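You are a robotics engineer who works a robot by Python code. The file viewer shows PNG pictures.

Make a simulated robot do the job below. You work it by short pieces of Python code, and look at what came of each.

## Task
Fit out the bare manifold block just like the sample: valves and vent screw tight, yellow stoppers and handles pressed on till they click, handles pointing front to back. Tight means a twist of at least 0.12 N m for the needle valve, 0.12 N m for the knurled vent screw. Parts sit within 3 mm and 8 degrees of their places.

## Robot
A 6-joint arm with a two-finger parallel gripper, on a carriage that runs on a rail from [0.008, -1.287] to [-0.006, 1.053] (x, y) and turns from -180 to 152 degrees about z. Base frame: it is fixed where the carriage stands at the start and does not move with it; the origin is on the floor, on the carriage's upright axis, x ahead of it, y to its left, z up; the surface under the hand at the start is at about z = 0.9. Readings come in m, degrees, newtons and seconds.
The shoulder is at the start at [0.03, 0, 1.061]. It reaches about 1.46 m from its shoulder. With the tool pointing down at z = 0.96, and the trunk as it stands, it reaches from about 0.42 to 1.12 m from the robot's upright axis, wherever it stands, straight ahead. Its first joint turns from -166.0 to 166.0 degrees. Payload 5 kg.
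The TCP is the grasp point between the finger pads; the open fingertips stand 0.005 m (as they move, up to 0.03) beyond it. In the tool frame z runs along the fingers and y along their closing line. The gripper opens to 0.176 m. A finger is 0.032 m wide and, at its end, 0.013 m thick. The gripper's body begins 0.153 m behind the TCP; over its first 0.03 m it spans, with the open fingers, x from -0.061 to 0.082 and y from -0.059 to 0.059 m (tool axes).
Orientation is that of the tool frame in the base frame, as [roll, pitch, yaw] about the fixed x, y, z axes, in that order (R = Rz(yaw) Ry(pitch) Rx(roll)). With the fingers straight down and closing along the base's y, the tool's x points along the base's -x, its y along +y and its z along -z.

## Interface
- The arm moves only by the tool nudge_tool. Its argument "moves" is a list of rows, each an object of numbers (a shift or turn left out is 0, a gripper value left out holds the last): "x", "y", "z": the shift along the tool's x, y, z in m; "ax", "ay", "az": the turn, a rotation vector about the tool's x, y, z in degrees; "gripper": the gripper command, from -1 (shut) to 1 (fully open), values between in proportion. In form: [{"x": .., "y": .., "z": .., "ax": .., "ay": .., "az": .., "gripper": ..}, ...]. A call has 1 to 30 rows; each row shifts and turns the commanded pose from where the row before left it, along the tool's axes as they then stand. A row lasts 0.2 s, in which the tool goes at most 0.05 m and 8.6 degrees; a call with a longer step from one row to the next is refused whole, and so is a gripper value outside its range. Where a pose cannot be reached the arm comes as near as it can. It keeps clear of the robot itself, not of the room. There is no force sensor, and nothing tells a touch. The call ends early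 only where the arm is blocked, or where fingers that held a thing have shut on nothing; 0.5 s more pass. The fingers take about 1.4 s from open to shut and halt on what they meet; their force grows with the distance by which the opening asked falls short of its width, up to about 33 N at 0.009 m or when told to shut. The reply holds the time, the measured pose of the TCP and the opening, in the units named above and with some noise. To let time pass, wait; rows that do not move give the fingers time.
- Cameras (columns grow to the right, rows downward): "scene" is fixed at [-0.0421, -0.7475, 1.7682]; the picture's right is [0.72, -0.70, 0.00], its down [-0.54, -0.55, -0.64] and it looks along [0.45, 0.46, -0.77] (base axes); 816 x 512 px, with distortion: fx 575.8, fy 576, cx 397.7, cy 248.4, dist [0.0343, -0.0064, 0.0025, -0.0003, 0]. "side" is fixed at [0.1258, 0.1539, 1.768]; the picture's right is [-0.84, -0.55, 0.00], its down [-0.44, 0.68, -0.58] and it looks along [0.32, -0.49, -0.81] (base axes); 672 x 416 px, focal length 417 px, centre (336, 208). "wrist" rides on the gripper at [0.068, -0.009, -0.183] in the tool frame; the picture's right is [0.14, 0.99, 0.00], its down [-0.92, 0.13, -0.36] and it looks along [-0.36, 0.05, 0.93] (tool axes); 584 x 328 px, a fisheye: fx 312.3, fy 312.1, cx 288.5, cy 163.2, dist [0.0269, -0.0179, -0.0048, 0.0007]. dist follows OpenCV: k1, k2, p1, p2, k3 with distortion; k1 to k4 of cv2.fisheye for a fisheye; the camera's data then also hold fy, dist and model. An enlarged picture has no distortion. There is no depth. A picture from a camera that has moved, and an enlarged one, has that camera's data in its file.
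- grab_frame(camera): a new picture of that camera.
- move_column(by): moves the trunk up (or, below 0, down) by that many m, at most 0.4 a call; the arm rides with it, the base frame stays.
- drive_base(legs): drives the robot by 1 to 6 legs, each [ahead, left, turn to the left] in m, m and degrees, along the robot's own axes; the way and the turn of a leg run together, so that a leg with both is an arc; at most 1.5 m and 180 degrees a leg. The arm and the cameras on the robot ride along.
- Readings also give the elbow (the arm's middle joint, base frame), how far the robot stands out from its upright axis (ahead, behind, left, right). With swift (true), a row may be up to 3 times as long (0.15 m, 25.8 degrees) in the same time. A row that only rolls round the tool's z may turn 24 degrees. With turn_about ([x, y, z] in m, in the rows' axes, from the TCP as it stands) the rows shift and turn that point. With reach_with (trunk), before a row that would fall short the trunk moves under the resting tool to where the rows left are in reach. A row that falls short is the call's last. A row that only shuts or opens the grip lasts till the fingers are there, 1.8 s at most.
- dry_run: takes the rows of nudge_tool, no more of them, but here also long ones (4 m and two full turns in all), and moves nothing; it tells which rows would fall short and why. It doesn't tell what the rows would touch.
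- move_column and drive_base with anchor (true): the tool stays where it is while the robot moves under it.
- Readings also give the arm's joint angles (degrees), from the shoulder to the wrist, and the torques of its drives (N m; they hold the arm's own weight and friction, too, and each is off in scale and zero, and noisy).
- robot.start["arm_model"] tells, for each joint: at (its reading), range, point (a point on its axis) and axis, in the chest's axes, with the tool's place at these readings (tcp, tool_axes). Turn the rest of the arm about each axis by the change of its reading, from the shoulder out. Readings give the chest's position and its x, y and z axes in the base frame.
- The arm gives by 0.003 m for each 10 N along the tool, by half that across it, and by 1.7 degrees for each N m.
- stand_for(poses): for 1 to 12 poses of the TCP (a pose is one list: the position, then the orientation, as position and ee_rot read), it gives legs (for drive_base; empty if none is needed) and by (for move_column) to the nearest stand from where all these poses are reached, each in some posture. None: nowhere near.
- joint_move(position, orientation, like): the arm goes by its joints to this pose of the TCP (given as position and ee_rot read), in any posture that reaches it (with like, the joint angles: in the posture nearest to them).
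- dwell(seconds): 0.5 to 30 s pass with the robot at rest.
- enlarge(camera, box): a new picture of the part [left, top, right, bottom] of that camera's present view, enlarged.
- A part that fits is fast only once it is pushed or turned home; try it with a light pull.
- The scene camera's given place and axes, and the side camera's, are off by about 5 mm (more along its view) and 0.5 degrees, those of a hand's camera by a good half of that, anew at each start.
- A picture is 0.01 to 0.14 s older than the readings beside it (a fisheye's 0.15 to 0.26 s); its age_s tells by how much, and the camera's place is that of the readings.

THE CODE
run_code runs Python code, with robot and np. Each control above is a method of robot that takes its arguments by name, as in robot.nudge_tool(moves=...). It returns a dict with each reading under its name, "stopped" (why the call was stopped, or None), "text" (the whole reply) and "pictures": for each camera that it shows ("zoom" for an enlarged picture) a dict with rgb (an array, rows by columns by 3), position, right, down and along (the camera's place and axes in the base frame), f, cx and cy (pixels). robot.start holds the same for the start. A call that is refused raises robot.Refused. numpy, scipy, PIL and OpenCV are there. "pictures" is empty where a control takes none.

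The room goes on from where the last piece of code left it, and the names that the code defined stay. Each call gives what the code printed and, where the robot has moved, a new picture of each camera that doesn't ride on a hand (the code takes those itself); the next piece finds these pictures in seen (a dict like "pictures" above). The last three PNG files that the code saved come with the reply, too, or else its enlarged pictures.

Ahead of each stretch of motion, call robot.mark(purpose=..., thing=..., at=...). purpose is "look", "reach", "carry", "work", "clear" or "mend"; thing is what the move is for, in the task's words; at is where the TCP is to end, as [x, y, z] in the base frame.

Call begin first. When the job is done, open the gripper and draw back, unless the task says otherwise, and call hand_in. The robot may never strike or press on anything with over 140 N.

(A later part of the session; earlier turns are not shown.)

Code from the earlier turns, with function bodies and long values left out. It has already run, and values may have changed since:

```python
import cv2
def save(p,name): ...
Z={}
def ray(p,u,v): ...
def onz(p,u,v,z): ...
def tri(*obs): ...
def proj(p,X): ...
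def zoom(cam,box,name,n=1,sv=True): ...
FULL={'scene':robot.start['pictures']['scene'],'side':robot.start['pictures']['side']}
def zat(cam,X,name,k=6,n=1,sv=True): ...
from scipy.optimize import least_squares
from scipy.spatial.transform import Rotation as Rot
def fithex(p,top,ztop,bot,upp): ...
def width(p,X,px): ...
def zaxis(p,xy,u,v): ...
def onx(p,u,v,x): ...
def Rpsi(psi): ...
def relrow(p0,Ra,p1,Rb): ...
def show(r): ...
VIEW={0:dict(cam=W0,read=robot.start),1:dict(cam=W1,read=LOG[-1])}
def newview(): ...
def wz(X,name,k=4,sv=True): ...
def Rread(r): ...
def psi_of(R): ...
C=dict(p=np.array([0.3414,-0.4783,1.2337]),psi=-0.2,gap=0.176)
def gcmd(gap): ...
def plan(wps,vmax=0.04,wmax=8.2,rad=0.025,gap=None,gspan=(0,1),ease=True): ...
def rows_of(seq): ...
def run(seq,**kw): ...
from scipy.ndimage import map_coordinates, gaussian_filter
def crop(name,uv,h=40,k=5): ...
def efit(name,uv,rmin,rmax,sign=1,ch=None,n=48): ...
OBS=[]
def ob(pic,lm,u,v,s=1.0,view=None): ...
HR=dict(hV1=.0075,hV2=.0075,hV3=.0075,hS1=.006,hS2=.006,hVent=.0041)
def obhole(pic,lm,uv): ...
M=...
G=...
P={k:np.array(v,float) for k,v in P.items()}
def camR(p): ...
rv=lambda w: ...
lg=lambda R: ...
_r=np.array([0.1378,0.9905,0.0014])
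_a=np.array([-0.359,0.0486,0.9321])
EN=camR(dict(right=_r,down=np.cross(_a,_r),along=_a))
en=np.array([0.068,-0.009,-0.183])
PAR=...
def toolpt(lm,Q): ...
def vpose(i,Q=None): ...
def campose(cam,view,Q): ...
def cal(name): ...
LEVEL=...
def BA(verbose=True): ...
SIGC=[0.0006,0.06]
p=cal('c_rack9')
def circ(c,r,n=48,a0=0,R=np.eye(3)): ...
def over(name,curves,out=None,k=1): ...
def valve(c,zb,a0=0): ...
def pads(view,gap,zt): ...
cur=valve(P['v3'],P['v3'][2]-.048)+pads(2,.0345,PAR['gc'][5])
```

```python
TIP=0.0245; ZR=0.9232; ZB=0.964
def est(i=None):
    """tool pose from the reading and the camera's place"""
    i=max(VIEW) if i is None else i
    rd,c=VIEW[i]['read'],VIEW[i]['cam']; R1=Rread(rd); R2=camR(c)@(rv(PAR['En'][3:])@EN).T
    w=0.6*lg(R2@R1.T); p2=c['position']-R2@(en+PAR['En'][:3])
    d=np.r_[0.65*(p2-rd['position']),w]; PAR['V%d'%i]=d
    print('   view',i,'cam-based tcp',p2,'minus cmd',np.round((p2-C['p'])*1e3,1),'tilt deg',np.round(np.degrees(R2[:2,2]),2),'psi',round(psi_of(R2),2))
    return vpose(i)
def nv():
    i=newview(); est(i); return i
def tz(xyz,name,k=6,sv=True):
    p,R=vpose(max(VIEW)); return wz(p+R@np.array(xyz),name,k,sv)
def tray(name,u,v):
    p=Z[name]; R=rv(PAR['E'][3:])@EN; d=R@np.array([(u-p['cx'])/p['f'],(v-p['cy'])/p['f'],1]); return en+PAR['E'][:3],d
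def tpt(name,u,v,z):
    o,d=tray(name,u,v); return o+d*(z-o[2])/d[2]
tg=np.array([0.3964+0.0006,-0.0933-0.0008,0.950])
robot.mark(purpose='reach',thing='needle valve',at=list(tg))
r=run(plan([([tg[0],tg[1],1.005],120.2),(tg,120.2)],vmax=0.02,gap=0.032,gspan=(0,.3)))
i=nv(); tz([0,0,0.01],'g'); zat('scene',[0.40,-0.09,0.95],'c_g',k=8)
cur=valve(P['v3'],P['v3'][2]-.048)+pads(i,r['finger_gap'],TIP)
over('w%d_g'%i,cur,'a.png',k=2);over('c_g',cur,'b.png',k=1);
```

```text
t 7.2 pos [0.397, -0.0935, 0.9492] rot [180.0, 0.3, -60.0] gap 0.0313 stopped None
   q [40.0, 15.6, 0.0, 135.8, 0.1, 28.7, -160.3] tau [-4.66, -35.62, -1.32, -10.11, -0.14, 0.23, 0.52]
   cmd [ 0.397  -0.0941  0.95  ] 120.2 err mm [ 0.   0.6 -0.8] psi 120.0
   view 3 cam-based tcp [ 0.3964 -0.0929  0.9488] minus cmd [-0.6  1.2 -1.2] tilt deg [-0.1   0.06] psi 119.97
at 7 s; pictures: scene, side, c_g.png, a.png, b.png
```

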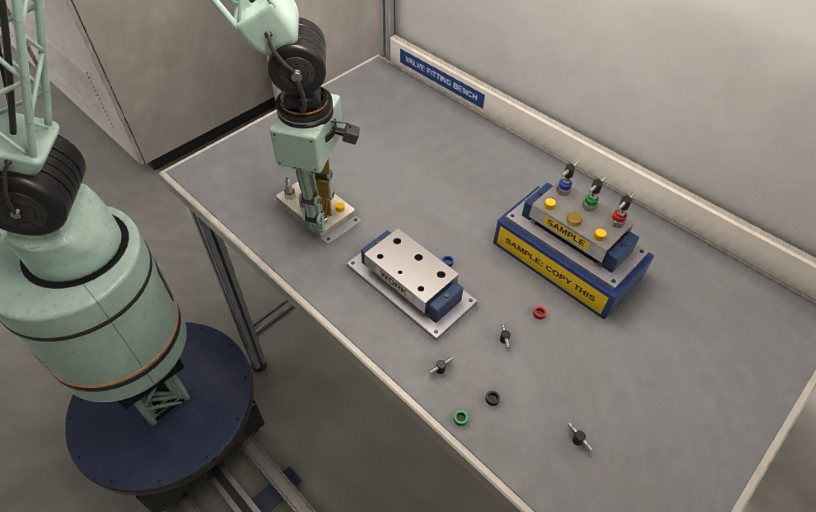

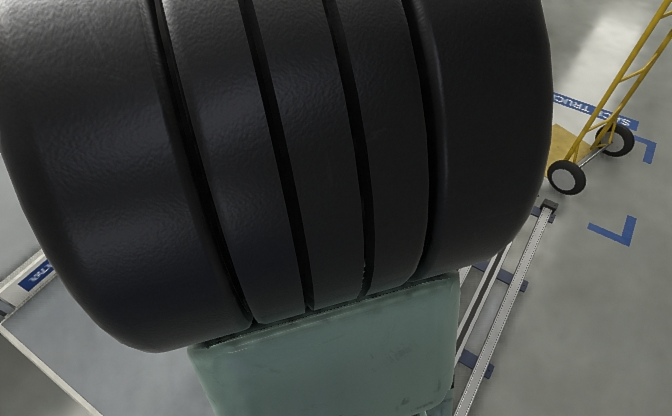

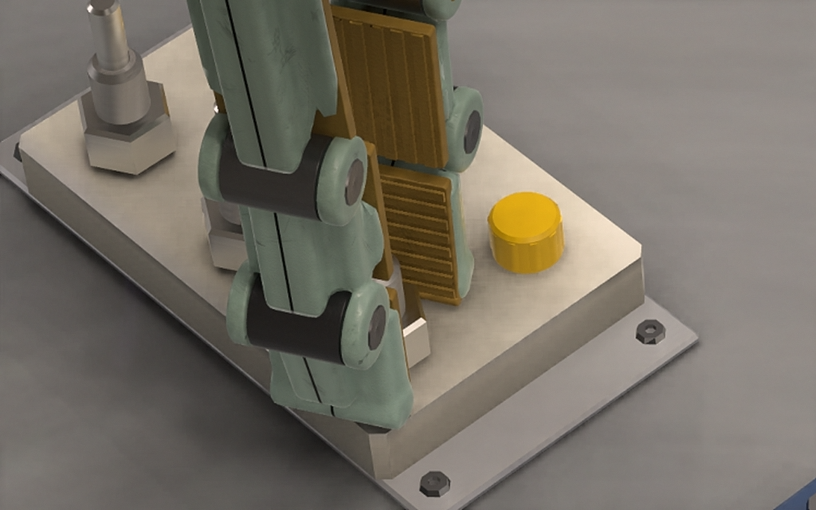

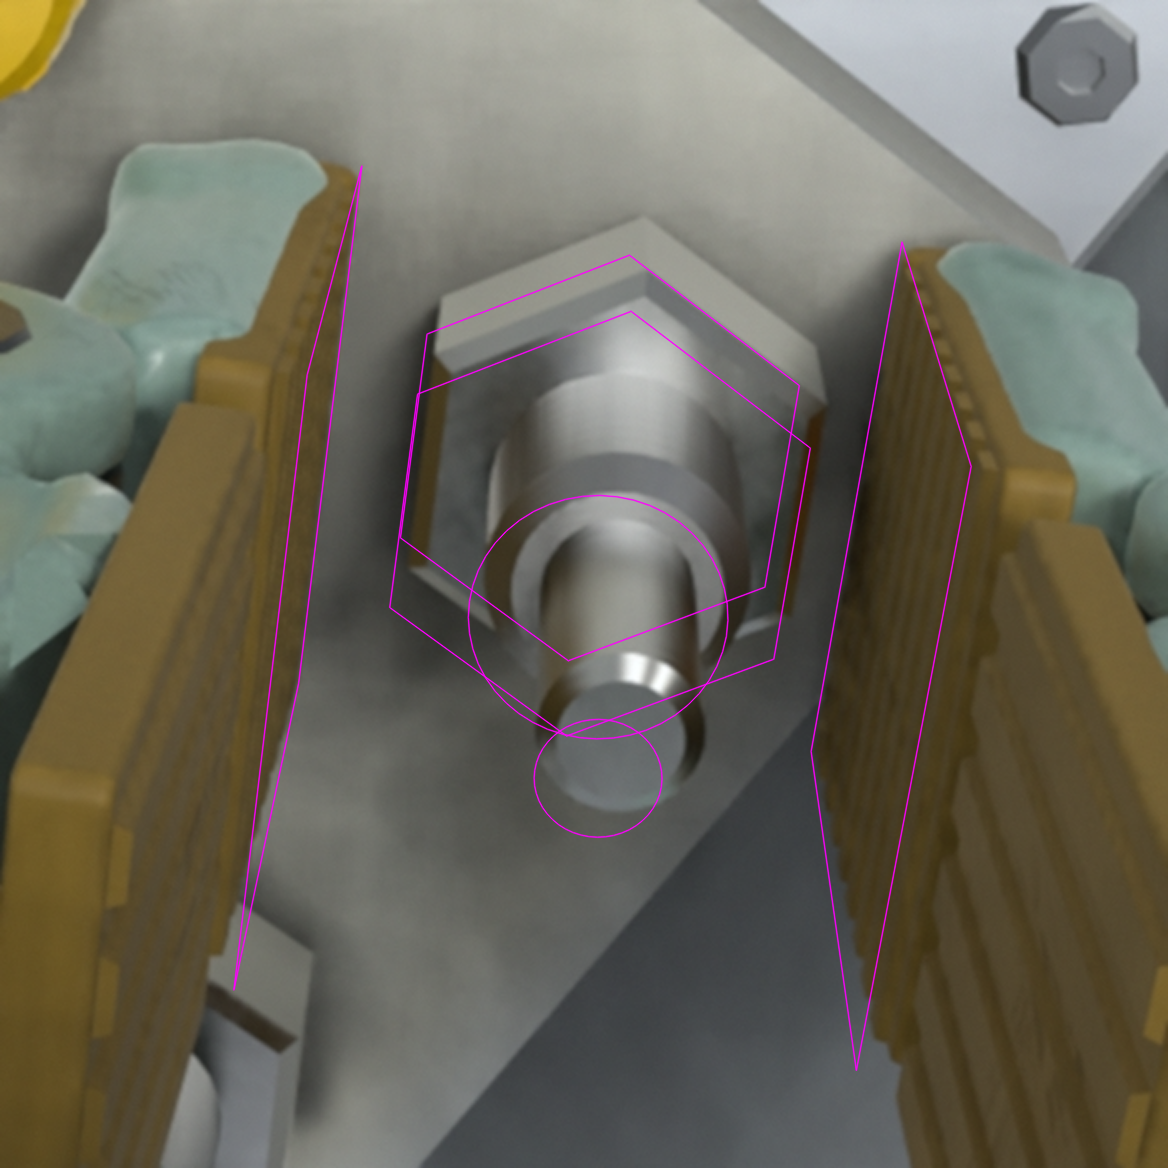

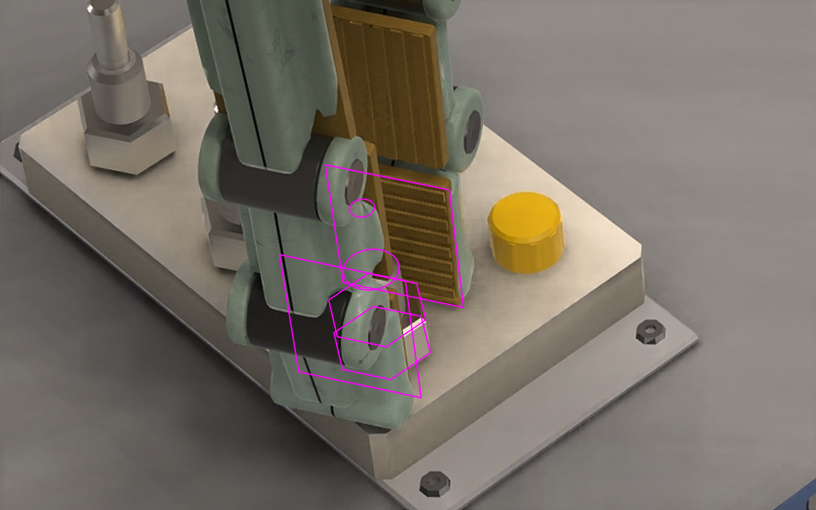

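```python
RAD={**{k:[v] for k,v in HR.items()},**{k:[.003] for k in('v1','v2','v3')},'s1':[.0081],'s2':[.0081],'vent':[.0116],
 **{k:[.0014,.0033] for k in('rF','rB','pFL','pFR','pBL','pBR')},'bR':[.0017,.0042],'bL':[.0017,.0042],
 **{k:[.0078,.0113] for k in('red','green','blue','black')},**{k:[.008] for k in('H1','H2','H3')}}
def match(name,curves,sr=25,p=None,sig=1.0):
    p=p or cal(name); im=p['rgb'].astype(float)
    gx=np.stack([gaussian_filter(im[...,c],sig,order=(0,1)) for c in range(3)],-1); gy=np.stack([gaussian_filter(im[...,c],sig,order=(1,0)) for c in range(3)],-1)
    UV=[];N=[]
    for c in curves:
        uv=proj(p,c)-.5; t=np.diff(uv,axis=0); t/=np.linalg.norm(t,axis=1)[:,None]; UV.append((uv[1:]+uv[:-1])/2);N.append(np.c_[-t[:,1],t[:,0]])
    UV=np.vstack(UV);N=np.vstack(N)
    def score(D):
        q=UV[None]+D[:,None]; a=0
        for c in range(3):
            a=a+(map_coordinates(gx[...,c],[q[...,1],q[...,0]],order=1)*N[:,0]+map_coordinates(gy[...,c],[q[...,1],q[...,0]],order=1)*N[:,1])**2
        return (a**0.25).mean(1)
    g=np.arange(-sr,sr+.1,1);D=np.stack(np.meshgrid(g,g),-1).reshape(-1,2); d=D[np.argmax(score(D))]
    g=np.arange(-1,1.01,.125);D=d+np.stack(np.meshgrid(g,g),-1).reshape(-1,2); s=score(D)
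    return D[np.argmax(s)],s.max(),UV
def find(lms,k=10,srmm=4,out='sheet.png',cam='wrist'):
    F={};tiles=[]
    for l in lms:
        if cam=='wrist':
            u,v=proj(VIEW[max(VIEW)]['cam'],P[l])[0]
            if not(6<u<578 and 6<v<322): print(l,'out of view');continue
            wz(P[l],l,k=k,sv=False); name='w%d_%s'%(max(VIEW),l)
        else:
            name='c%d_%s'%(max(VIEW),l); zat('scene',P[l],name,k=6,sv=False)
        p=cal(name); sc=p['f']/np.dot(P[l]-p['position'],p['along'])
        d,s,UV=match(name,[circ(P[l],r,32) for r in RAD[l]],sr=int(srmm*1e-3*sc),sig=max(1,k/6) if cam=='wrist' else 1)
        uv=proj(p,P[l])[0]+d; F[l]=(name,uv); print(l,'shift mm',np.round(d/sc*1e3,2),'score',round(s,2))
        kk=100/(sc*(max(RAD[l])+.004)); Mx=np.array([[kk,0,100-kk*(uv[0]-.5)],[0,kk,100-kk*(uv[1]-.5)]]); t=cv2.warpAffine(p['rgb'],Mx,(200,200),flags=cv2.INTER_CUBIC)
        for q in (UV+d)@Mx[:,:2].T+Mx[:,2]: cv2.circle(t,tuple(np.round(q).astype(int).tolist()),1,(255,0,255),-1)
        cv2.putText(t,l,(3,14),0,.5,(255,0,0),1);tiles.append(t)
    while len(tiles)%5: tiles.append(np.zeros((200,200,3),np.uint8))
    if tiles: save(np.vstack([np.hstack(tiles[j:j+5]) for j in range(0,len(tiles),5)]),out)
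    return F
F=find(['v3','rF','rB','s2','pFL','pBL','s1'])
print(tpt('w3_g',621/2,746/2,-0.0228))
save(VIEW[3]['cam'],'w.png')
```

```text
v3 shift mm [ 1.06 -1.79] score 3.25
rF shift mm [ 1.25 -1.7 ] score 2.81
rB shift mm [ 1.26 -1.93] score 3.85
s2 shift mm [ 1.19 -1.58] score 3.58
pFL shift mm [ 1.19 -2.1 ] score 3.84
pBL out of view
s1 shift mm [ 0.59 -2.  ] score 2.66
[ 0.0018  0.0011 -0.0228]
at 7 s; pictures: sheet.png, w.png
```

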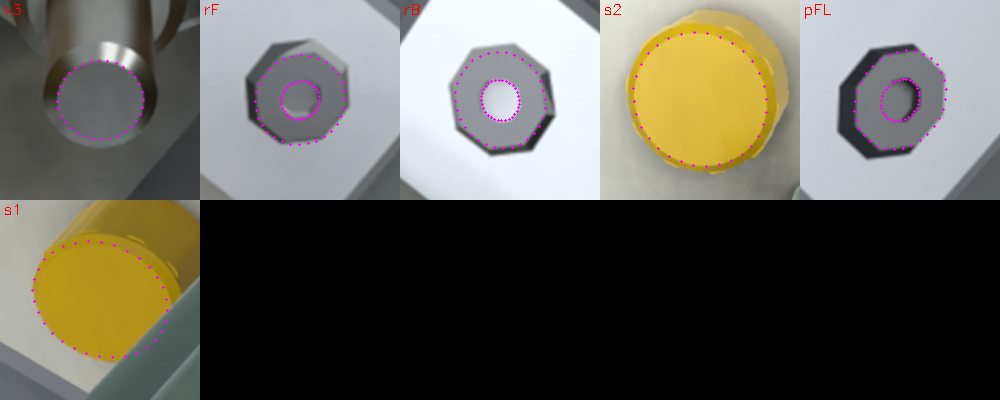

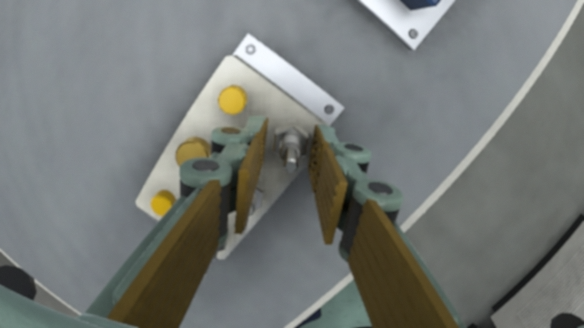

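```python
def use(F,lms,s=1.2):
    for l in lms: ob(F[l][0],l,*F[l][1],s=s)
use(F,['v3','rF','rB','s2','pFL'])
Z['c3_g']=Z['c_g']
PAR['g3']=PAR['gc']-[.0015,0,.0015,0,.0015,0]
def kfind(view,st,cpic=None,out='sheet.png',which=('K1+','K1-','K2+','K2-'),cw=('K1+','K1-','K2+')):
    p,R=vpose(view);F={};tiles=[]
    Ry=np.array([[0,0,1],[0,1,0],[-1,0,0.]])
    jobs=[(l,None) for l in which]+([(l,cpic) for l in cw] if cpic else [])
    for l,pic in jobs:
        X=p+R@toolpt(l+st,PAR); rad=.0065 if l[1]=='1' else .0072
        if pic is None: wz(X,l,k=8,sv=False); name='w%d_%s'%(view,l)
        else: name=pic
        q=cal(name); sc=q['f']/np.dot(X-q['position'],q['along'])
        d,s,UV=match(name,[circ(X,rad,40,R=R@Ry)],sr=int(.003*sc)); uv=proj(q,X)[0]+d; F[(l,name[0])]=(name,l+st,uv); print(name,l,np.round(d/sc*1e3,2),round(s,2))
        kk=100/(sc*.011); Mx=np.array([[kk,0,100-kk*(uv[0]-.5)],[0,kk,100-kk*(uv[1]-.5)]]); t=cv2.warpAffine(q['rgb'],Mx,(200,200),flags=cv2.INTER_CUBIC)
        for a in (UV+d)@Mx[:,:2].T+Mx[:,2]: cv2.circle(t,tuple(np.round(a).astype(int).tolist()),1,(255,0,255),-1)
        tiles.append(t)
    save(np.hstack(tiles),out); return F
KF=kfind(3,'3','c3_g')
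for name,lm,uv in KF.values(): ob(name,lm,*uv,s=1.2 if name[0]=='w' else .8,view=3)
SIGC=[0.001,0.06]
BA()
```

```text
w3_K1+ K1+ [0.99 0.15] 3.08
w3_K1- K1- [1.05 0.09] 2.77
w3_K2+ K2+ [-1.69 -0.51] 1.95
w3_K2- K2- [-0.94 -0.45] 2.1
c3_g K1+ [-1.06 -0.68] 4.05
c3_g K1- [-1.13  1.53] 4.5
c3_g K2+ [-0.62 -1.33] 3.74
rms 2.1500593233595233
  out ('c1_sample', 'Svent', 363.0, 300.0, 1.0, None) [-0.4957  2.219 ]
  out ('w3_K1+', 'K1+3', 313.95975361272855, 271.07353197466995, 1.2, 3) [-19.5139  -4.7515]
  out ('w3_K1-', 'K1-3', 318.8835662143648, 266.84500430103003, 1.2, 3) [-5.1758 -2.2618]
  out ('w3_K2+', 'K2+3', 266.4279761017279, 251.00078632903865, 1.2, 3) [ 5.0312 -0.4939]
  out ('w3_K2-', 'K2-3', 281.4936591842513, 252.64531486515716, 1.2, 3) [27.3971  2.4425]
  out ('c3_g', 'K1-3', 472.35711651325363, 137.24331412341968, 0.8, 3) [-1.672  -8.1279]
  out ('c3_g', 'K2+3', 356.51094473569685, 175.50632137179332, 0.8, 3) [-1.0741  2.2887]
scene [ 1.7  3.7 -0.3 -4.6 -0.3 -8.5] +- [1.1 0.9 3.3 0.9 1.  1. ]
side [ 1.4 -0.1  6.5  1.8  1.5 -1.7] +- [1.2 1.7 3.5 1.8 1.2 1.1]
E [-2.4  0.5  2.1  3.2 -4.6 -3.2] +- [0.4 0.2 3.3 1.  1.1 0.8]
En [-0.1  0.2 -0.   0.3  1.   0.2] +- [0.3 0.3 0.3 0.8 0.8 0.8]
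kx [17.] +- [0.3]
go [106.3 -45.1 107.5 -95.4  88.4  -0.7] +- [0.2 3.3 0.2 3.3 0.5 3.4]
gc [ 35.1 -20.5  36.4 -70.6  17.4  24.6] +- [0.2 3.3 0.2 3.3 0.2 3.5]
LH1 [ 333.3 -472.   921.2] +- [0.6 0.6 3.4]
LH2 [ 453.1 -511.2  921.1] +- [0.7 0.6 3.4]
LH3 [ 394.1 -698.3  921.1] +- [0.7 0.8 3.4]
LSbR [ 673.8 -569.4 1024.8] +- [1.6 0.7 3.7]
LSh1 [ 693.4 -429.8 1094.3] +- [0.8 0.6 3.4]
LSh2 [ 693.3 -483.4 1094.7] +- [0.8 0.6 3.4]
LSh3 [ 694.2 -537.9 1094.1] +- [0.9 0.7 3.4]
LSs1 [ 646.7 -433.5 1045.3] +- [0.8 0.6 3.4]
LSs2 [ 646.5 -534.  1045.1] +- [0.8 0.6 3.4]
LSvent [ 646.7 -483.8 1045.1] +- [0.8 0.6 3.4]
LbR [ 422.7 -400.3  954.4] +- [0.5 0.5 3.4]
Lblack [ 353.5 -565.9  911.7] +- [0.6 0.7 3.4]
Lblue [ 509.4 -330.   911.7] +- [0.6 0.6 3.4]
Lgreen [ 292.4 -552.1  911.7] +- [0.6 0.6 3.4]
LhS1 [ 394.7 -264.9  964.1] +- [0.4 0.5 3.3]
LhS2 [ 395.3 -365.2  964.1] +- [0.4 0.4 3.3]
LhV1 [ 441.8 -260.6  964.1] +- [0.4 0.5 3.4]
LhV2 [ 442.1 -314.8  964.1] +- [0.4 0.5 3.4]
LhV3 [ 442.4 -368.9  964.1] +- [0.4 0.5 3.4]
LhVent [ 395.  -315.   964.1] +- [0.4 0.5 3.3]
LpBL [ 467.7 -208.4  912.9] +- [0.7 0.7 3.4]
LpBR [ 469.1 -420.9  912.9] +- [0.6 0.6 3.4]
LpFL [ 375.6 -208.8  912.9] +- [0.4 0.5 3.4]
LpFR [ 376.5 -421.5  912.9] +- [0.5 0.5 3.4]
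LrB [ 457.3 -125.7  905.7] +- [0.5 0.6 3.4]
LrF [ 385.  -126.   905.7] +- [0.4 0.6 3.4]
Lred [ 538.1 -522.2  911.7] +- [0.7 0.6 3.4]
Ls1 [444.3   5.7 933.5] +- [0.6 0.8 3.4]
Ls2 [445.  -94.3 933.6] +- [0.5 0.6 3.4]
Lv1 [396.2   5.8 971.4] +- [0.5 0.8 3.4]
Lv2 [396.6 -44.3 971.4] +- [0.5 0.7 3.4]
Lv3 [396.6 -94.6 971.4] +- [0.4 0.6 3.4]
Lvent [444.8 -44.1 933.8] +- [0.6 0.7 3.4]
V0 [-0.6  0.8  0.7  1.8 -2.2  0.8] +- [0.5 0.6 0.5 0.8 0.9 0.8]
V1 [-0.6  0.6 -0.8 -1.   0.3  1.2] +- [0.5 0.5 0.5 0.8 0.8 0.8]
V2 [ 0.2 -0.3  0.3 -0.1  0.7 -0.9] +- [0.5 0.5 0.5 0.9 0.9 0.9]
V3 [-0.3  1.2 -0.2 -1.6  0.4 -0.5] +- [0.5 0.5 0.5 1.1 0.9 0.9]
g3 [ 33.2 -19.7  34.  -69.5  44.6  -8.9] +- [0.3 3.3 0.3 3.3 0.  0. ]
at 7 s; pictures: sheet.png
```

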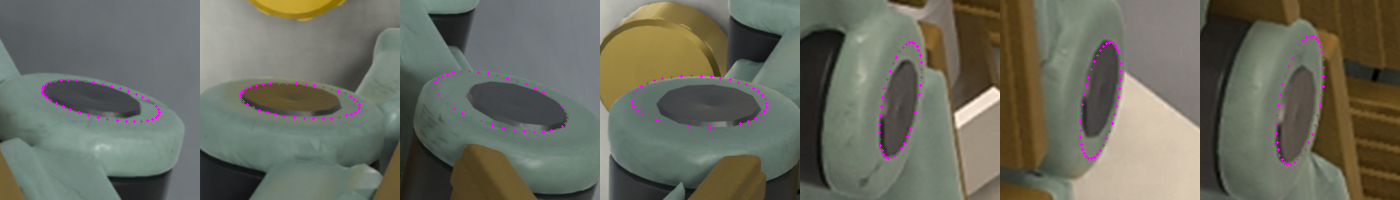

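```python
OBS[:]=[o for o in OBS if not (o[1][0]=='K' and o[1].endswith('3'))]
PAR['g3']=PAR['gc']-[.0015,0,.0015,0,.0015,0]
def kfind(view,st,cpic=None,out='sheet.png',which=('K1+','K1-','K2+','K2-'),cw=('K1+','K1-','K2+')):
    p,R=vpose(view);F={};tiles=[]
    Ry=np.array([[0,0,1],[0,1,0],[-1,0,0.]])
    jobs=[(l,None) for l in which]+([(l,cpic) for l in cw] if cpic else [])
    for l,pic in jobs:
        X=p+R@toolpt(l+st,PAR); rad=.0052 if l[1]=='1' else .0056
        if pic is None: wz(X,l,k=8,sv=False); name='w%d_%s'%(view,l)
        else: name=pic
        q=cal(name); sc=q['f']/np.dot(X-q['position'],q['along'])
        d,s,UV=match(name,[circ(X,rad,40,R=R@Ry)],sr=int(.0025*sc)); uv=proj(q,X)[0]+d; F[(l,name[0])]=(name,l+st,uv); print(name,l,np.round(d/sc*1e3,2),round(s,2))
        kk=100/(sc*.011); Mx=np.array([[kk,0,100-kk*(uv[0]-.5)],[0,kk,100-kk*(uv[1]-.5)]]); t=cv2.warpAffine(q['rgb'],Mx,(200,200),flags=cv2.INTER_CUBIC)
        for a in (UV+d)@Mx[:,:2].T+Mx[:,2]: cv2.circle(t,tuple(np.round(a).astype(int).tolist()),1,(255,0,255),-1)
        tiles.append(t)
    save(np.hstack(tiles),out); return F
KF=kfind(3,'3','c3_g')
for name,lm,uv in KF.values(): ob(name,lm,*uv,s=1.5 if name[0]=='w' else .8,view=3)
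BA(False)
for k in ['E','scene','g3','gc','V2','V3','Lv3','LhV3']: print(k,np.round(PAR[k]*1e3,1))
p,R=vpose(3); print('valve top in tool',R.T@(P['v3']-p),'base in tool',R.T@(P['v3']-[0,0,.048]-p),'base frame',P['v3']-p)
```

```text
w3_K1+ K1+ [ 0.27 -0.41] 3.72
w3_K1- K1- [ 0.11 -0.34] 4.01
w3_K2+ K2+ [ 0.39 -0.01] 3.1
w3_K2- K2- [0.27 0.16] 2.7
c3_g K1+ [-0.03  1.36] 4.35
c3_g K1- [0.15 1.35] 4.28
c3_g K2+ [0.03 1.36] 4.53
rms 0.6278467049399125
  out ('c1_sample', 'Svent', 363.0, 300.0, 1.0, None) [-0.3667  2.2807]
  out ('c3_g', 'K2+3', 354.05185136283296, 182.4401129557424, 0.8, 3) [-1.2205 -3.3612]
E [-2.3 -0.3  1.9 -0.2 -5.8 -3.8]
scene [ 2.   2.9 -0.7 -3.2 -0.6 -8. ]
g3 [ 33.9 -19.7  35.  -70.8  40.7  -9.5]
gc [ 35.2 -21.1  36.4 -70.9  17.4  23.7]
V2 [ 0.4 -0.2  0.5 -0.1  0.1 -0.8]
V3 [-0.4  1.3 -0.1 -1.1 -0.7 -0.2]
Lv3 [396.8 -94.4 972.4]
LhV3 [ 442.5 -368.6  964.9]
valve top in tool [ 0.0019  0.001  -0.0233] base in tool [0.0021 0.001  0.0247] base frame [ 0.0001 -0.0023  0.0233]
at 7 s; pictures: sheet.png
```

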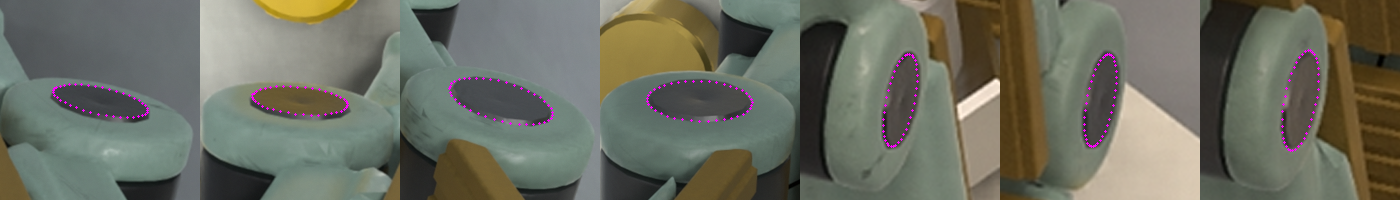

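```python
def loc(F,lms,i=None):
    """hand pose from landmarks in the wrist pictures, with the readings as prior"""
    i=max(VIEW) if i is None else i; d0=PAR['V%d'%i].copy()
    def res(d):
        Q=dict(PAR);Q['V%d'%i]=d;o,R=campose('wrist',i,Q);r=[]
        for l in lms:
            p=Z[F[l][0]];c=(P[l]-o)@R; r+=list((np.array([c[0]/c[2]*p['f']+p['cx'],c[1]/c[2]*p['f']+p['cy']])-F[l][1])/p['f']*c[2]/0.00015)
        return np.r_[r,(d-d0)/([.0015,.0015,.0007]+[.0015]*3)]
    s=least_squares(res,d0,x_scale=1e-3,loss='soft_l1',f_scale=2); PAR['V%d'%i]=s.x; p,R=vpose(i)
    print('   loc',p,'minus cmd',np.round((p-C['p'])*1e3,1),'minus readings',np.round((s.x-d0)*1e3,1),'tilt',np.round(np.degrees(R[:2,2]),2),'psi',round(psi_of(R),2),'res mm',np.round(s.fun[:-6]*.15,1))
    return p,R
r=run([(C['p']+[0.0001,-0.0023,0.0012],120.4,None)])
i=nv(); F=find(['v3','rF','rB','s2','pFL']); p,R=loc(F,list(F)); print('valve top in tool',R.T@(P['v3']-p))
```

```text
t 7.6 pos [0.3975, -0.0951, 0.9507] rot [179.9, 0.0, -59.5] gap 0.0313 stopped None
   q [40.3, 15.7, 0.0, 135.5, 0.1, 28.9, -161.1] tau [-0.7, -35.02, 0.67, -10.86, 0.24, -0.07, 0.65]
   cmd [ 0.3971 -0.0964  0.9512] 120.4 err mm [ 0.4  1.3 -0.5] psi 120.5
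   view 4 cam-based tcp [ 0.3969 -0.0943  0.9509] minus cmd [-0.2  2.1 -0.3] tilt deg [-0.07  0.16] psi 120.49
v3 shift mm [ 0.66 -0.02] score 3.03
rF shift mm [ 1.07 -0.74] score 2.9
rB shift mm [-0.18 -1.11] score 3.79
s2 shift mm [-0.24 -0.34] score 3.37
pFL shift mm [ 2.04 -2.65] score 3.76
   loc [ 0.3968 -0.0931  0.9474] minus cmd [-0.3  3.3 -3.8] minus readings [-0.3  1.5 -3.4  0.4 -0.1 -6.1] tilt [-0.07  0.1 ] psi 120.14 res mm [ 0.   0.1  0.  -0.1  0.  -0.1  0.  -0.2 -0.1  0.4]
valve top in tool [ 0.0011  0.0007 -0.025 ]
at 8 s; pictures: scene, side, sheet.png
```

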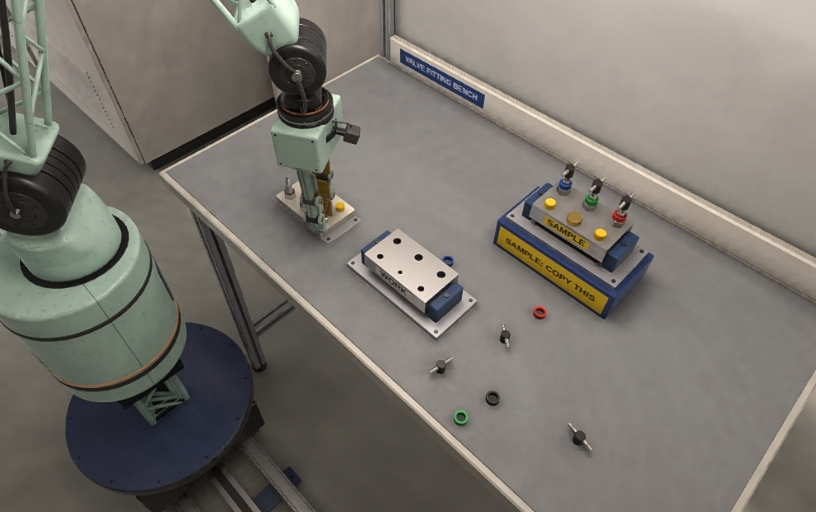

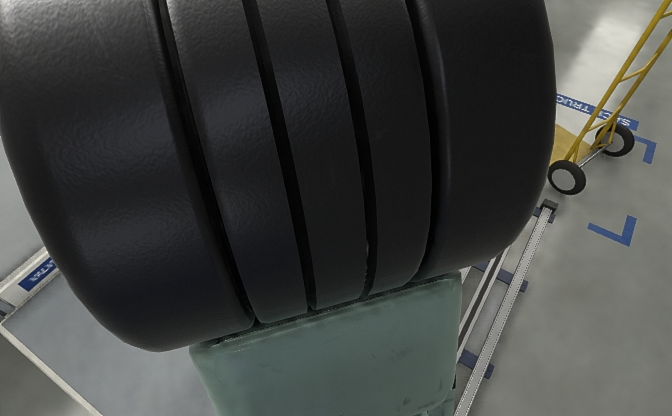

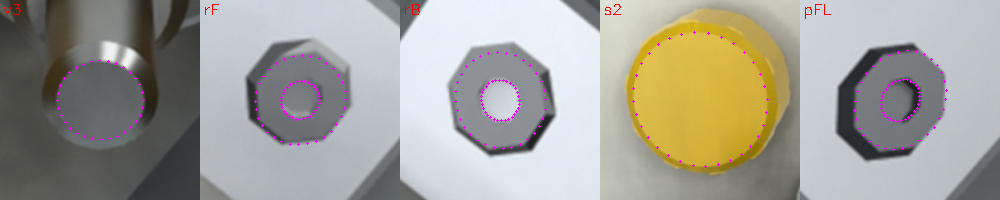

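```python
i=nv(); print(VIEW[i]['cam']['age_s']); F=find(['v3','rF','rB','s2','pFL']); p,R=loc(F,list(F)); print('valve top in tool',R.T@(P['v3']-p))
zat('scene',[0.40,-0.09,0.95],'c%d_g'%i,k=8)
KF=kfind(i,'3','c%d_g'%i)
```

```text
view 5 cam-based tcp [ 0.3969 -0.0943  0.9509] minus cmd [-0.2  2.1 -0.3] tilt deg [-0.07  0.16] psi 120.49
0.189
v3 shift mm [ 0.66 -0.03] score 3.02
rF shift mm [ 1.07 -0.74] score 2.84
rB shift mm [-0.18 -1.11] score 3.74
s2 shift mm [-0.24 -0.34] score 3.26
pFL shift mm [ 2.04 -2.65] score 3.72
   loc [ 0.3968 -0.0931  0.9474] minus cmd [-0.3  3.3 -3.8] minus readings [-0.3  1.5 -3.4  0.4 -0.1 -6.1] tilt [-0.07  0.1 ] psi 120.14 res mm [ 0.   0.1  0.  -0.1  0.  -0.1  0.  -0.2 -0.1  0.4]
valve top in tool [ 0.0011  0.0007 -0.025 ]
w5_K1+ K1+ [ 0.07 -0.04] 3.8
w5_K1- K1- [-0.03  0.  ] 3.74
w5_K2+ K2+ [-0.04  0.03] 3.11
w5_K2- K2- [0.   0.13] 2.79
c5_g K1+ [ 1.21 -1.03] 4.43
c5_g K1- [ 0.95 -0.98] 4.39
c5_g K2+ [ 1.31 -0.34] 4.58
at 8 s; pictures: c5_g.png, sheet.png
```

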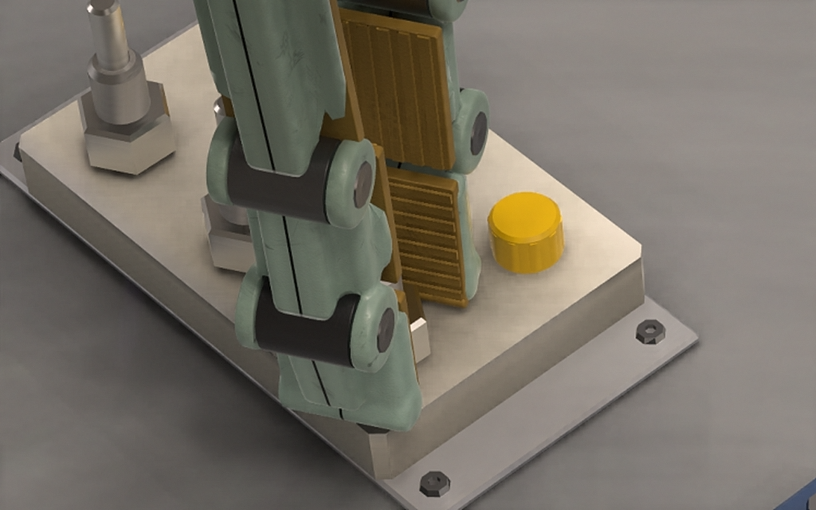

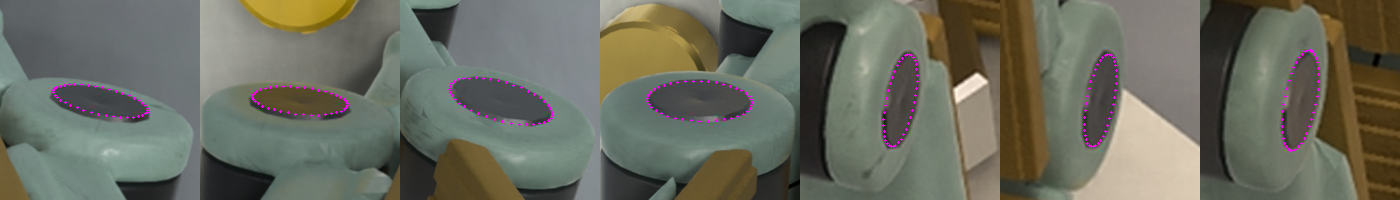

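```python
def wait(s=0.5):
    r=robot.dwell(seconds=s); show(r); return r
wait()
i=nv(); F=find(['v3','rF','rB','s2','pFL']); p,R=loc(F,list(F)); print('valve top in tool',R.T@(P['v3']-p))
zat('scene',[0.40,-0.09,0.95],'c%d_g'%i,k=8)
KF=kfind(i,'3','c%d_g'%i)
```

```text
t 8.1 pos [0.3974, -0.0949, 0.9506] rot [179.9, 0.0, -59.5] gap 0.0313 stopped None
   q [40.2, 15.7, 0.0, 135.6, 0.0, 28.9, -161.0] tau [-2.71, -37.0, 0.53, -13.47, -0.12, 0.03, 0.68]
   view 6 cam-based tcp [ 0.3969 -0.0942  0.9508] minus cmd [-0.2  2.2 -0.4] tilt deg [-0.08  0.09] psi 120.47
v3 shift mm [-0.53  1.37] score 3.2
rF shift mm [-0.14  0.99] score 2.69
rB shift mm [-0.57  0.44] score 3.79
s2 shift mm [-0.86  0.94] score 3.53
pFL shift mm [0.91 0.19] score 3.73
   loc [ 0.397  -0.095   0.9481] minus cmd [-0.1  1.4 -3.1] minus readings [-0.1 -0.5 -2.7  1.  -0.6  0.2] tilt [-0.05  0.1 ] psi 120.49 res mm [ 0.1  0.   0.1 -0.  -0.1 -0.   0.  -0.1 -0.2  0.1]
valve top in tool [-0.0006 -0.0001 -0.0244]
w6_K1+ K1+ [ 0.14 -0.03] 3.73
w6_K1- K1- [0.05 0.01] 3.82
w6_K2+ K2+ [0.03 0.04] 2.92
w6_K2- K2- [0.06 0.16] 2.71
c6_g K1+ [ 0.06 -1.41] 4.37
c6_g K1- [-0.24 -1.32] 4.22
c6_g K2+ [-0.2  -0.71] 4.54
at 8 s; pictures: scene, side, c6_g.png, sheet.png
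```

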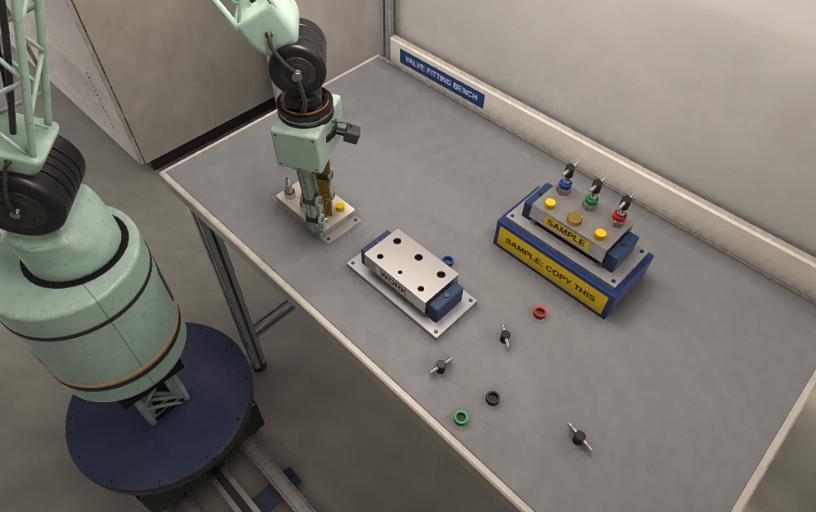

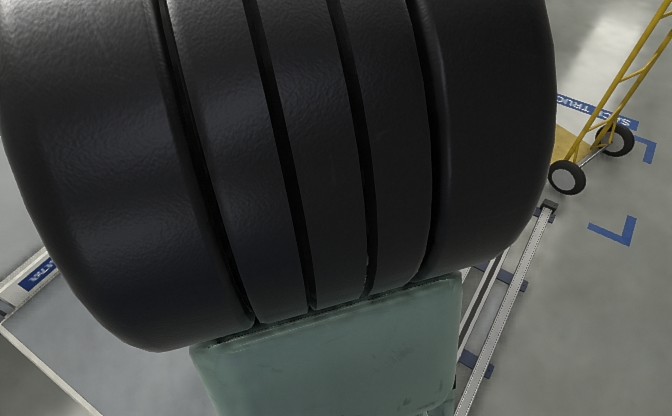

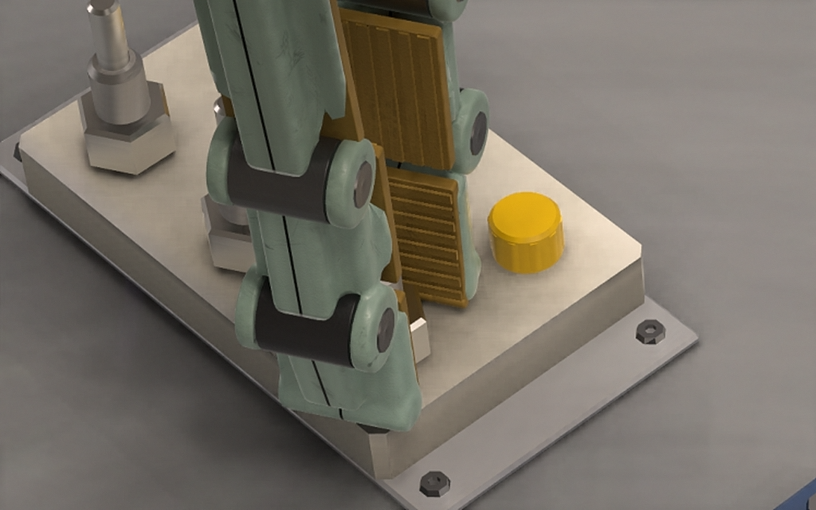

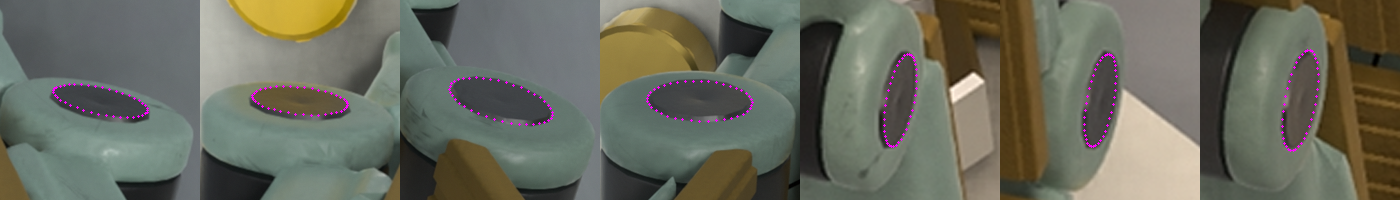

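```python
use(F,list(F))
for name,lm,uv in KF.values(): ob(name,lm,*uv,s=1.5 if name[0]=='w' else .8,view=6)
for v in (1,2,3): VIEW[-v]=VIEW[v]
OBS[:]=[(o[:5]+(-o[5],)) if (o[5] in(1,2,3) and o[0][0]!='w') else o for o in OBS]
LOOSE={1:4,2:8,3:8,-1:1.5,-2:1.5,-3:1.5}
PAR['kx']=np.array([.017,.017]); PAR['g3'][4:]=[.0157,.024]
def toolpt(lm,Q):
    s=1 if lm[2]=='+' else -1; g=Q['g'+lm[3:]]
    if lm[:2]=='K1': return np.array([Q['kx'][0],s*g[0],g[1]])
    if lm[:2]=='K2': return np.array([Q['kx'][1],s*g[2],g[3]])
    return np.array([0.0155 if lm[1]=='n' else -0.0155,s*g[4],g[5]])
def BA(verbose=True):
    lms=sorted({o[1] for o in OBS if o[1][0] not in 'KT'})
    views=sorted({o[5] for o in OBS if o[5] is not None})
    for l in lms: PAR.setdefault('L'+l,P[l].copy())
    for v in views: PAR.setdefault('V%d'%v,np.zeros(6))
    keys=[k for k in PAR if k[0] not in 'VL']+['L'+l for l in lms]+['V%d'%v for v in views]; sz=np.cumsum([0]+[len(PAR[k]) for k in keys])
    un=lambda x:{k:x[sz[i]:sz[i+1]] for i,k in enumerate(keys)}
    cR={v:camR(VIEW[v]['cam']) for v in views}
    def res(x):
        Q=un(x);r=[];cp={};vp={v:vpose(v,Q) for v in views}
        for pic,lm,u,v,s,view in OBS:
            p=Z[pic];key=(p['cam'],view if p['cam']=='wrist' else None)
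            if key not in cp: cp[key]=campose(*key,Q)
            o,R=cp[key]
            X=vp[view][0]+vp[view][1]@toolpt(lm,Q) if lm[0] in 'KT' else Q['L'+lm]
            c=(X-o)@R; r+=[(c[0]/c[2]*p['f']+p['cx']-u)/s,(c[1]/c[2]*p['f']+p['cy']-v)/s]
        d=np.radians(1)
        for k in ['scene','side']: r+=list(Q[k]/([.007]*3+[.6*d]*3))
        r+=list((Q['E']-[0,0,.002,0,0,0])/([.004,.004,.0001]+[.35*d]*3))+list(Q['En']/([.0003]*3+[.1*d]*3))
        REn=rv(Q['En'][3:])@EN
        for v in views:
            w=LOOSE.get(v,1)
            r+=list(Q['V%d'%v]/([.0009]*3+[.08*d]*3)/w)
            p,R=vp[v];c=VIEW[v]['cam']
            r+=list((p+R@(en+Q['En'][:3])-c['position'])/SIGC[0]/w)+list(lg(R@REn@cR[v].T)/(SIGC[1]*d)/w)
        for grp in LEVEL:
            z=np.array([Q['L'+l][2] for l in grp if 'L'+l in Q]); r+=list((z-z.mean())/0.0001)
        for l in lms: r+=list((Q['L'+l]-P[l])/0.1)
        for k in keys:
            if k[0]=='g' and k!='go':
                g,o=Q[k],Q['go']; r+=[((g[3]-g[1])-(o[3]-o[1]))/.0002,((g[5]-g[1])-(o[5]-o[1]))/.0002,((g[4]-g[0])-(o[4]-o[0]))/.002]
        return np.array(r)
    s=least_squares(res,np.concatenate([PAR[k] for k in keys]),x_scale=1e-3,loss='soft_l1',f_scale=2,max_nfev=25)
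    PAR.update({k:v.copy() for k,v in un(s.x).items()})
    sd=un(np.sqrt(np.diag(np.linalg.pinv(s.jac.T@s.jac))))
    for l in lms: P[l]=PAR['L'+l].copy()
    e=s.fun[:2*len(OBS)].reshape(-1,2);print('rms',np.sqrt((e**2).mean()))
    for o,ei in zip(OBS,e):
        if np.abs(ei).max()>2: print('  out',o,ei)
    for k in (keys if verbose is True else (verbose or [])): print(k,np.round(PAR[k]*1e3,1),'+-',np.round(sd[k]*1e3,1))
SIGC=[0.0008,0.07]
BA(['E','scene','kx','go','gc','g3','V0','V1','V2','V3','V-1','V-2','V-3','V6','Lv3','LhV3','Lred'])
p,R=vpose(6); print('valve top in tool',R.T@(P['v3']-p),'base in tool',R.T@(P['v3']-[0,0,.048]-p))
```

```text
rms 0.5456742710853573
E [-2.1 -0.3  2.  -0.7 -7.2 -3.2] +- [0.4 0.1 0.1 0.8 1.4 0.7]
scene [ 2.2  3.6 -0.9 -3.2 -0.8 -8.2] +- [1.1 0.9 1.  0.8 1.2 1. ]
kx [17.2 17. ] +- [0.3 0.3]
go [106.  -45.9 107.3 -95.9  88.2  -1.4] +- [0.2 0.3 0.2 0.3 0.5 0.8]
gc [ 35.2 -20.9  36.4 -70.8  17.4  23.7] +- [0.1 0.5 0.2 0.4 0.2 0.9]
g3 [ 33.7 -20.7  34.9 -70.9  15.9  23.8] +- [0.1 0.4 0.1 0.3 2.1 0.9]
V0 [-0.8  1.2  0.7  0.2 -0.3  0.8] +- [0.5 0.6 0.5 0.8 1.  0.9]
V1 [-1.2  0.6 -0.8 -2.7  0.   2.4] +- [0.8 0.7 0.8 2.1 2.5 1.5]
V2 [ 0.7 -0.1  1.7 -4.   3.4 -1.1] +- [0.6 0.7 0.9 3.7 3.3 2.2]
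V3 [-0.4  1.1  2.  -3.5  0.2 -1. ] +- [0.5 0.6 0.7 3.4 2.9 1.6]
V-1 [-0.6  0.6 -0.4 -0.9  0.6  0.2] +- [0.6 0.5 0.6 1.3 1.4 1.2]
V-2 [ 0.8  1.   0.8  0.1 -0.2 -0.6] +- [0.6 0.7 0.8 1.4 1.4 1.5]
V-3 [-0.6  1.   0.  -1.6 -0.4 -0.2] +- [0.6 0.7 0.7 1.6 1.4 1.4]
V6 [-0.5 -0.4 -0.7  0.9 -0.4 -0.4] +- [0.5 0.5 0.5 1.1 1.  1. ]
Lv3 [396.6 -94.5 973.6] +- [0.5 0.6 0.8]
LhV3 [ 442.2 -368.6  966.1] +- [0.5 0.5 0.7]
Lred [ 537.7 -521.5  913.9] +- [0.8 0.6 0.9]
valve top in tool [-0.0008 -0.0002 -0.0237] base in tool [-0.0008 -0.0002  0.0243]
at 8 s; pictures: none, as the robot has not moved
```

```python
def hold(n=2): return [(C['p'].copy(),C['psi'],None)]*n
def settle(seq,n=2): return seq+[(seq[-1][0],seq[-1][1],None)]*n
OFF=np.array([-0.0002,0.0011,-0.0011])   # true minus commanded
robot.mark(purpose='reach',thing='needle valve',at=[0.3966,-0.0945,0.952])
q=C['p']+[-0.0003,0.0007,0.0022]
r=run([(q,120.4,None),(q,120.4,0.010)])
assert 0.017<r['finger_gap']<0.024
tg=np.r_[P['hV3'][:2],1.022]-OFF
robot.mark(purpose='carry',thing='needle valve',at=[float(tg[0]),float(tg[1]),1.0])
r=run(plan([(q+[0,0,0.028],120.4)],vmax=0.012,ease=False)+[]) if False else None
p0=C['p'].copy()
s1=[(p0+[0,0,z],120.4,None) for z in(0.004,0.012,0.026)]
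sv=dict(C);C['p']=s1[-1][0]
s2=plan([([p0[0],p0[1],1.035],120.4),([tg[0],tg[1],1.035],114),(tg,114)],vmax=0.035,rad=0.03);C.update(sv)
r=run(settle(s1+s2))
i=nv(); tz([0,0,0.03],'g',k=4); zat('scene',[0.44,-0.365,0.985],'c%d_g'%i,k=8); save(VIEW[i]['cam'],'w.png')
```

```text
t 9.0 pos [0.396, -0.0943, 0.9537] rot [179.9, 0.0, -59.5] gap 0.0219 stopped None
   q [40.2, 15.3, 0.0, 135.5, 0.0, 29.3, -160.9] tau [-0.08, -34.47, 1.15, -11.52, -0.16, -0.06, 0.51]
   cmd [ 0.3968 -0.0957  0.9534] 120.4 err mm [-0.8  1.4  0.3] psi 120.5
t 12.4 pos [0.4417, -0.3685, 1.0242] rot [180.0, -0.3, -66.1] gap 0.0219 stopped None
   q [54.6, 26.1, 0.0, 103.7, -0.1, 49.9, -168.8] tau [-2.33, -54.35, 2.32, -16.88, -0.14, 0.1, 0.47]
   cmd [ 0.4424 -0.3697  1.0231] 114.0 err mm [-0.7049  1.2133  1.1   ] psi 113.9
   view 7 cam-based tcp [ 0.4419 -0.3667  1.0238] minus cmd [-0.5  3.   0.7] tilt deg [-0.   -0.38] psi 113.98
at 12 s; pictures: scene, side, w7_g.png, c7_g.png, w.png
```

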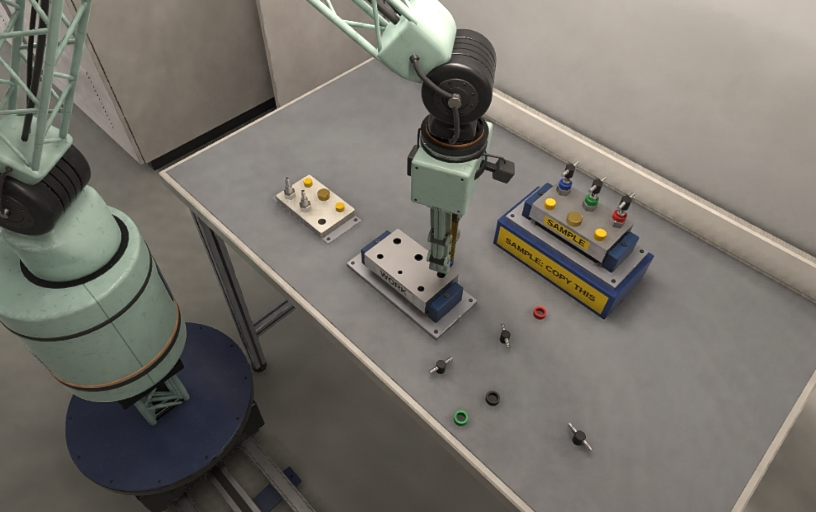

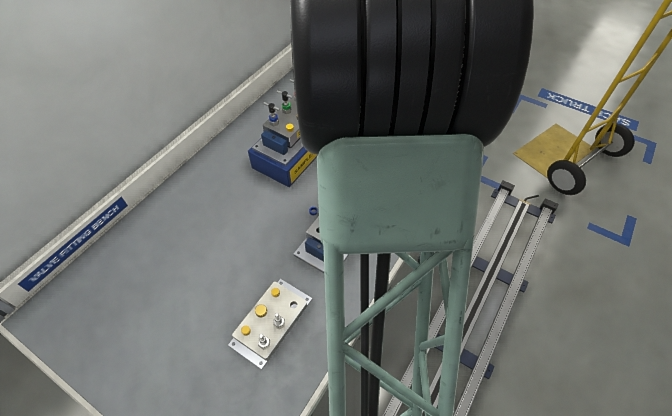

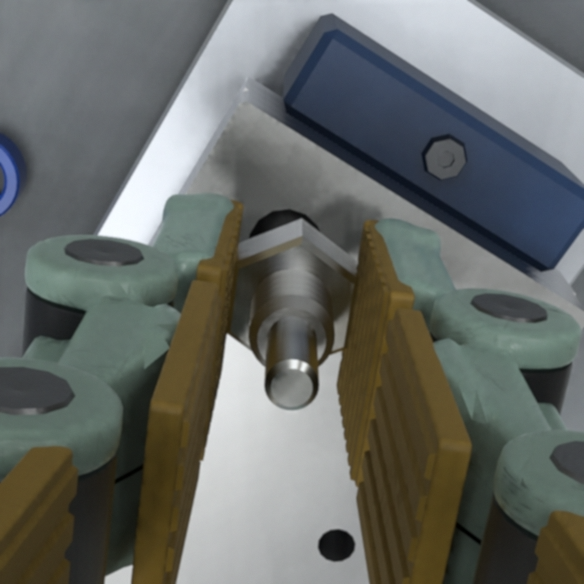

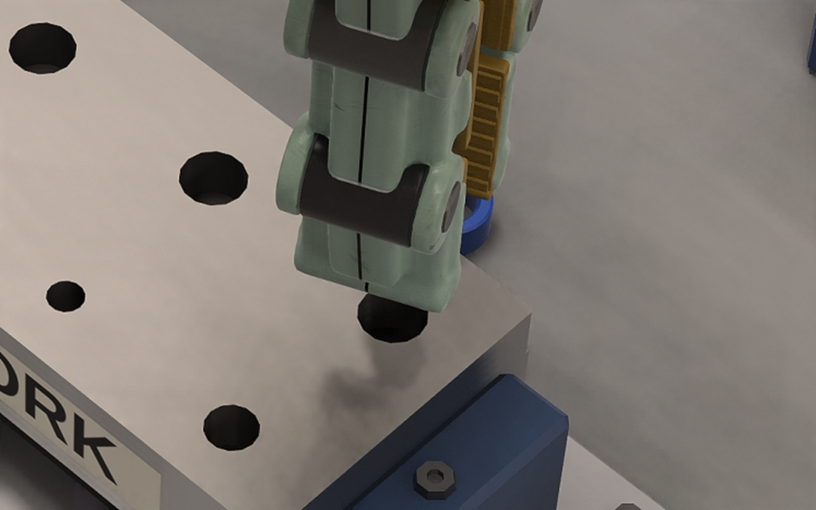

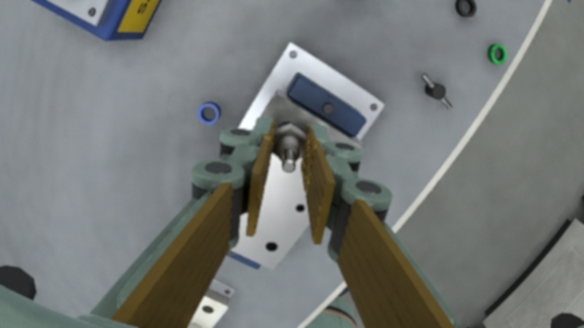

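```python
F=find(['hVent','hS1','bR','pFR','pBR','blue','green','black','H1','hV3'],k=8)
p,R=loc(F,['hVent','hS1','bR','pFR','pBR'])
PAR['gv']=PAR['g3']-[.0047,0,.0047,0,.0047,0]
KF=kfind(7,'v','c7_g',out='sheet2.png',cw=('K1+','K2+'))
tz([0,0,0.01],'h',k=6)
def tcur(curves,i=None):
    p,R=vpose(max(VIEW) if i is None else i); return [c@R.T+p for c in curves]
def tvalve(x,y,zb): return [circ([x,y,zb],.0127,6),circ([x,y,zb-.012],.0127,6),circ([x,y,zb-.0265],.0068),circ([x,y,zb-.048],.003)]
over('w7_h',tcur(tvalve(0,0,.0265))+[circ(P['hV3'],.0075)],'a.png',k=2);
```

```text
hVent shift mm [-1.58  1.  ] score 7.14
hS1 shift mm [-1.5   0.61] score 7.13
bR shift mm [-1.26  1.53] score 2.84
pFR shift mm [-1.46  1.55] score 3.38
pBR shift mm [-0.81  1.36] score 3.09
blue shift mm [-1.03  1.11] score 3.16
green shift mm [-1.53  1.53] score 3.34
black shift mm [-1.55  1.62] score 2.55
H1 shift mm [-1.38  1.44] score 3.84
hV3 shift mm [-1.48  1.17] score 2.77
   loc [ 0.4416 -0.3692  1.0245] minus cmd [-0.8  0.5  1.4] minus readings [-0.3 -1.9  0.6  1.  -0.1  3.3] tilt [ 0.05 -0.28] psi 114.14 res mm [ 0.1 -0.   0.   0.1  0.  -0.1  0.  -0.  -0.2  0.1]
w7_K1+ K1+ [-0.31  0.03] 3.66
w7_K1- K1- [0.35 0.13] 3.54
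w7_K2+ K2+ [-0.29  0.3 ] 2.79
w7_K2- K2- [0.36 0.38] 2.62
c7_g K1+ [ 0.05 -0.78] 4.28
c7_g K2+ [-0.14 -0.77] 3.68
at 12 s; pictures: sheet2.png, w7_h.png, a.png
```

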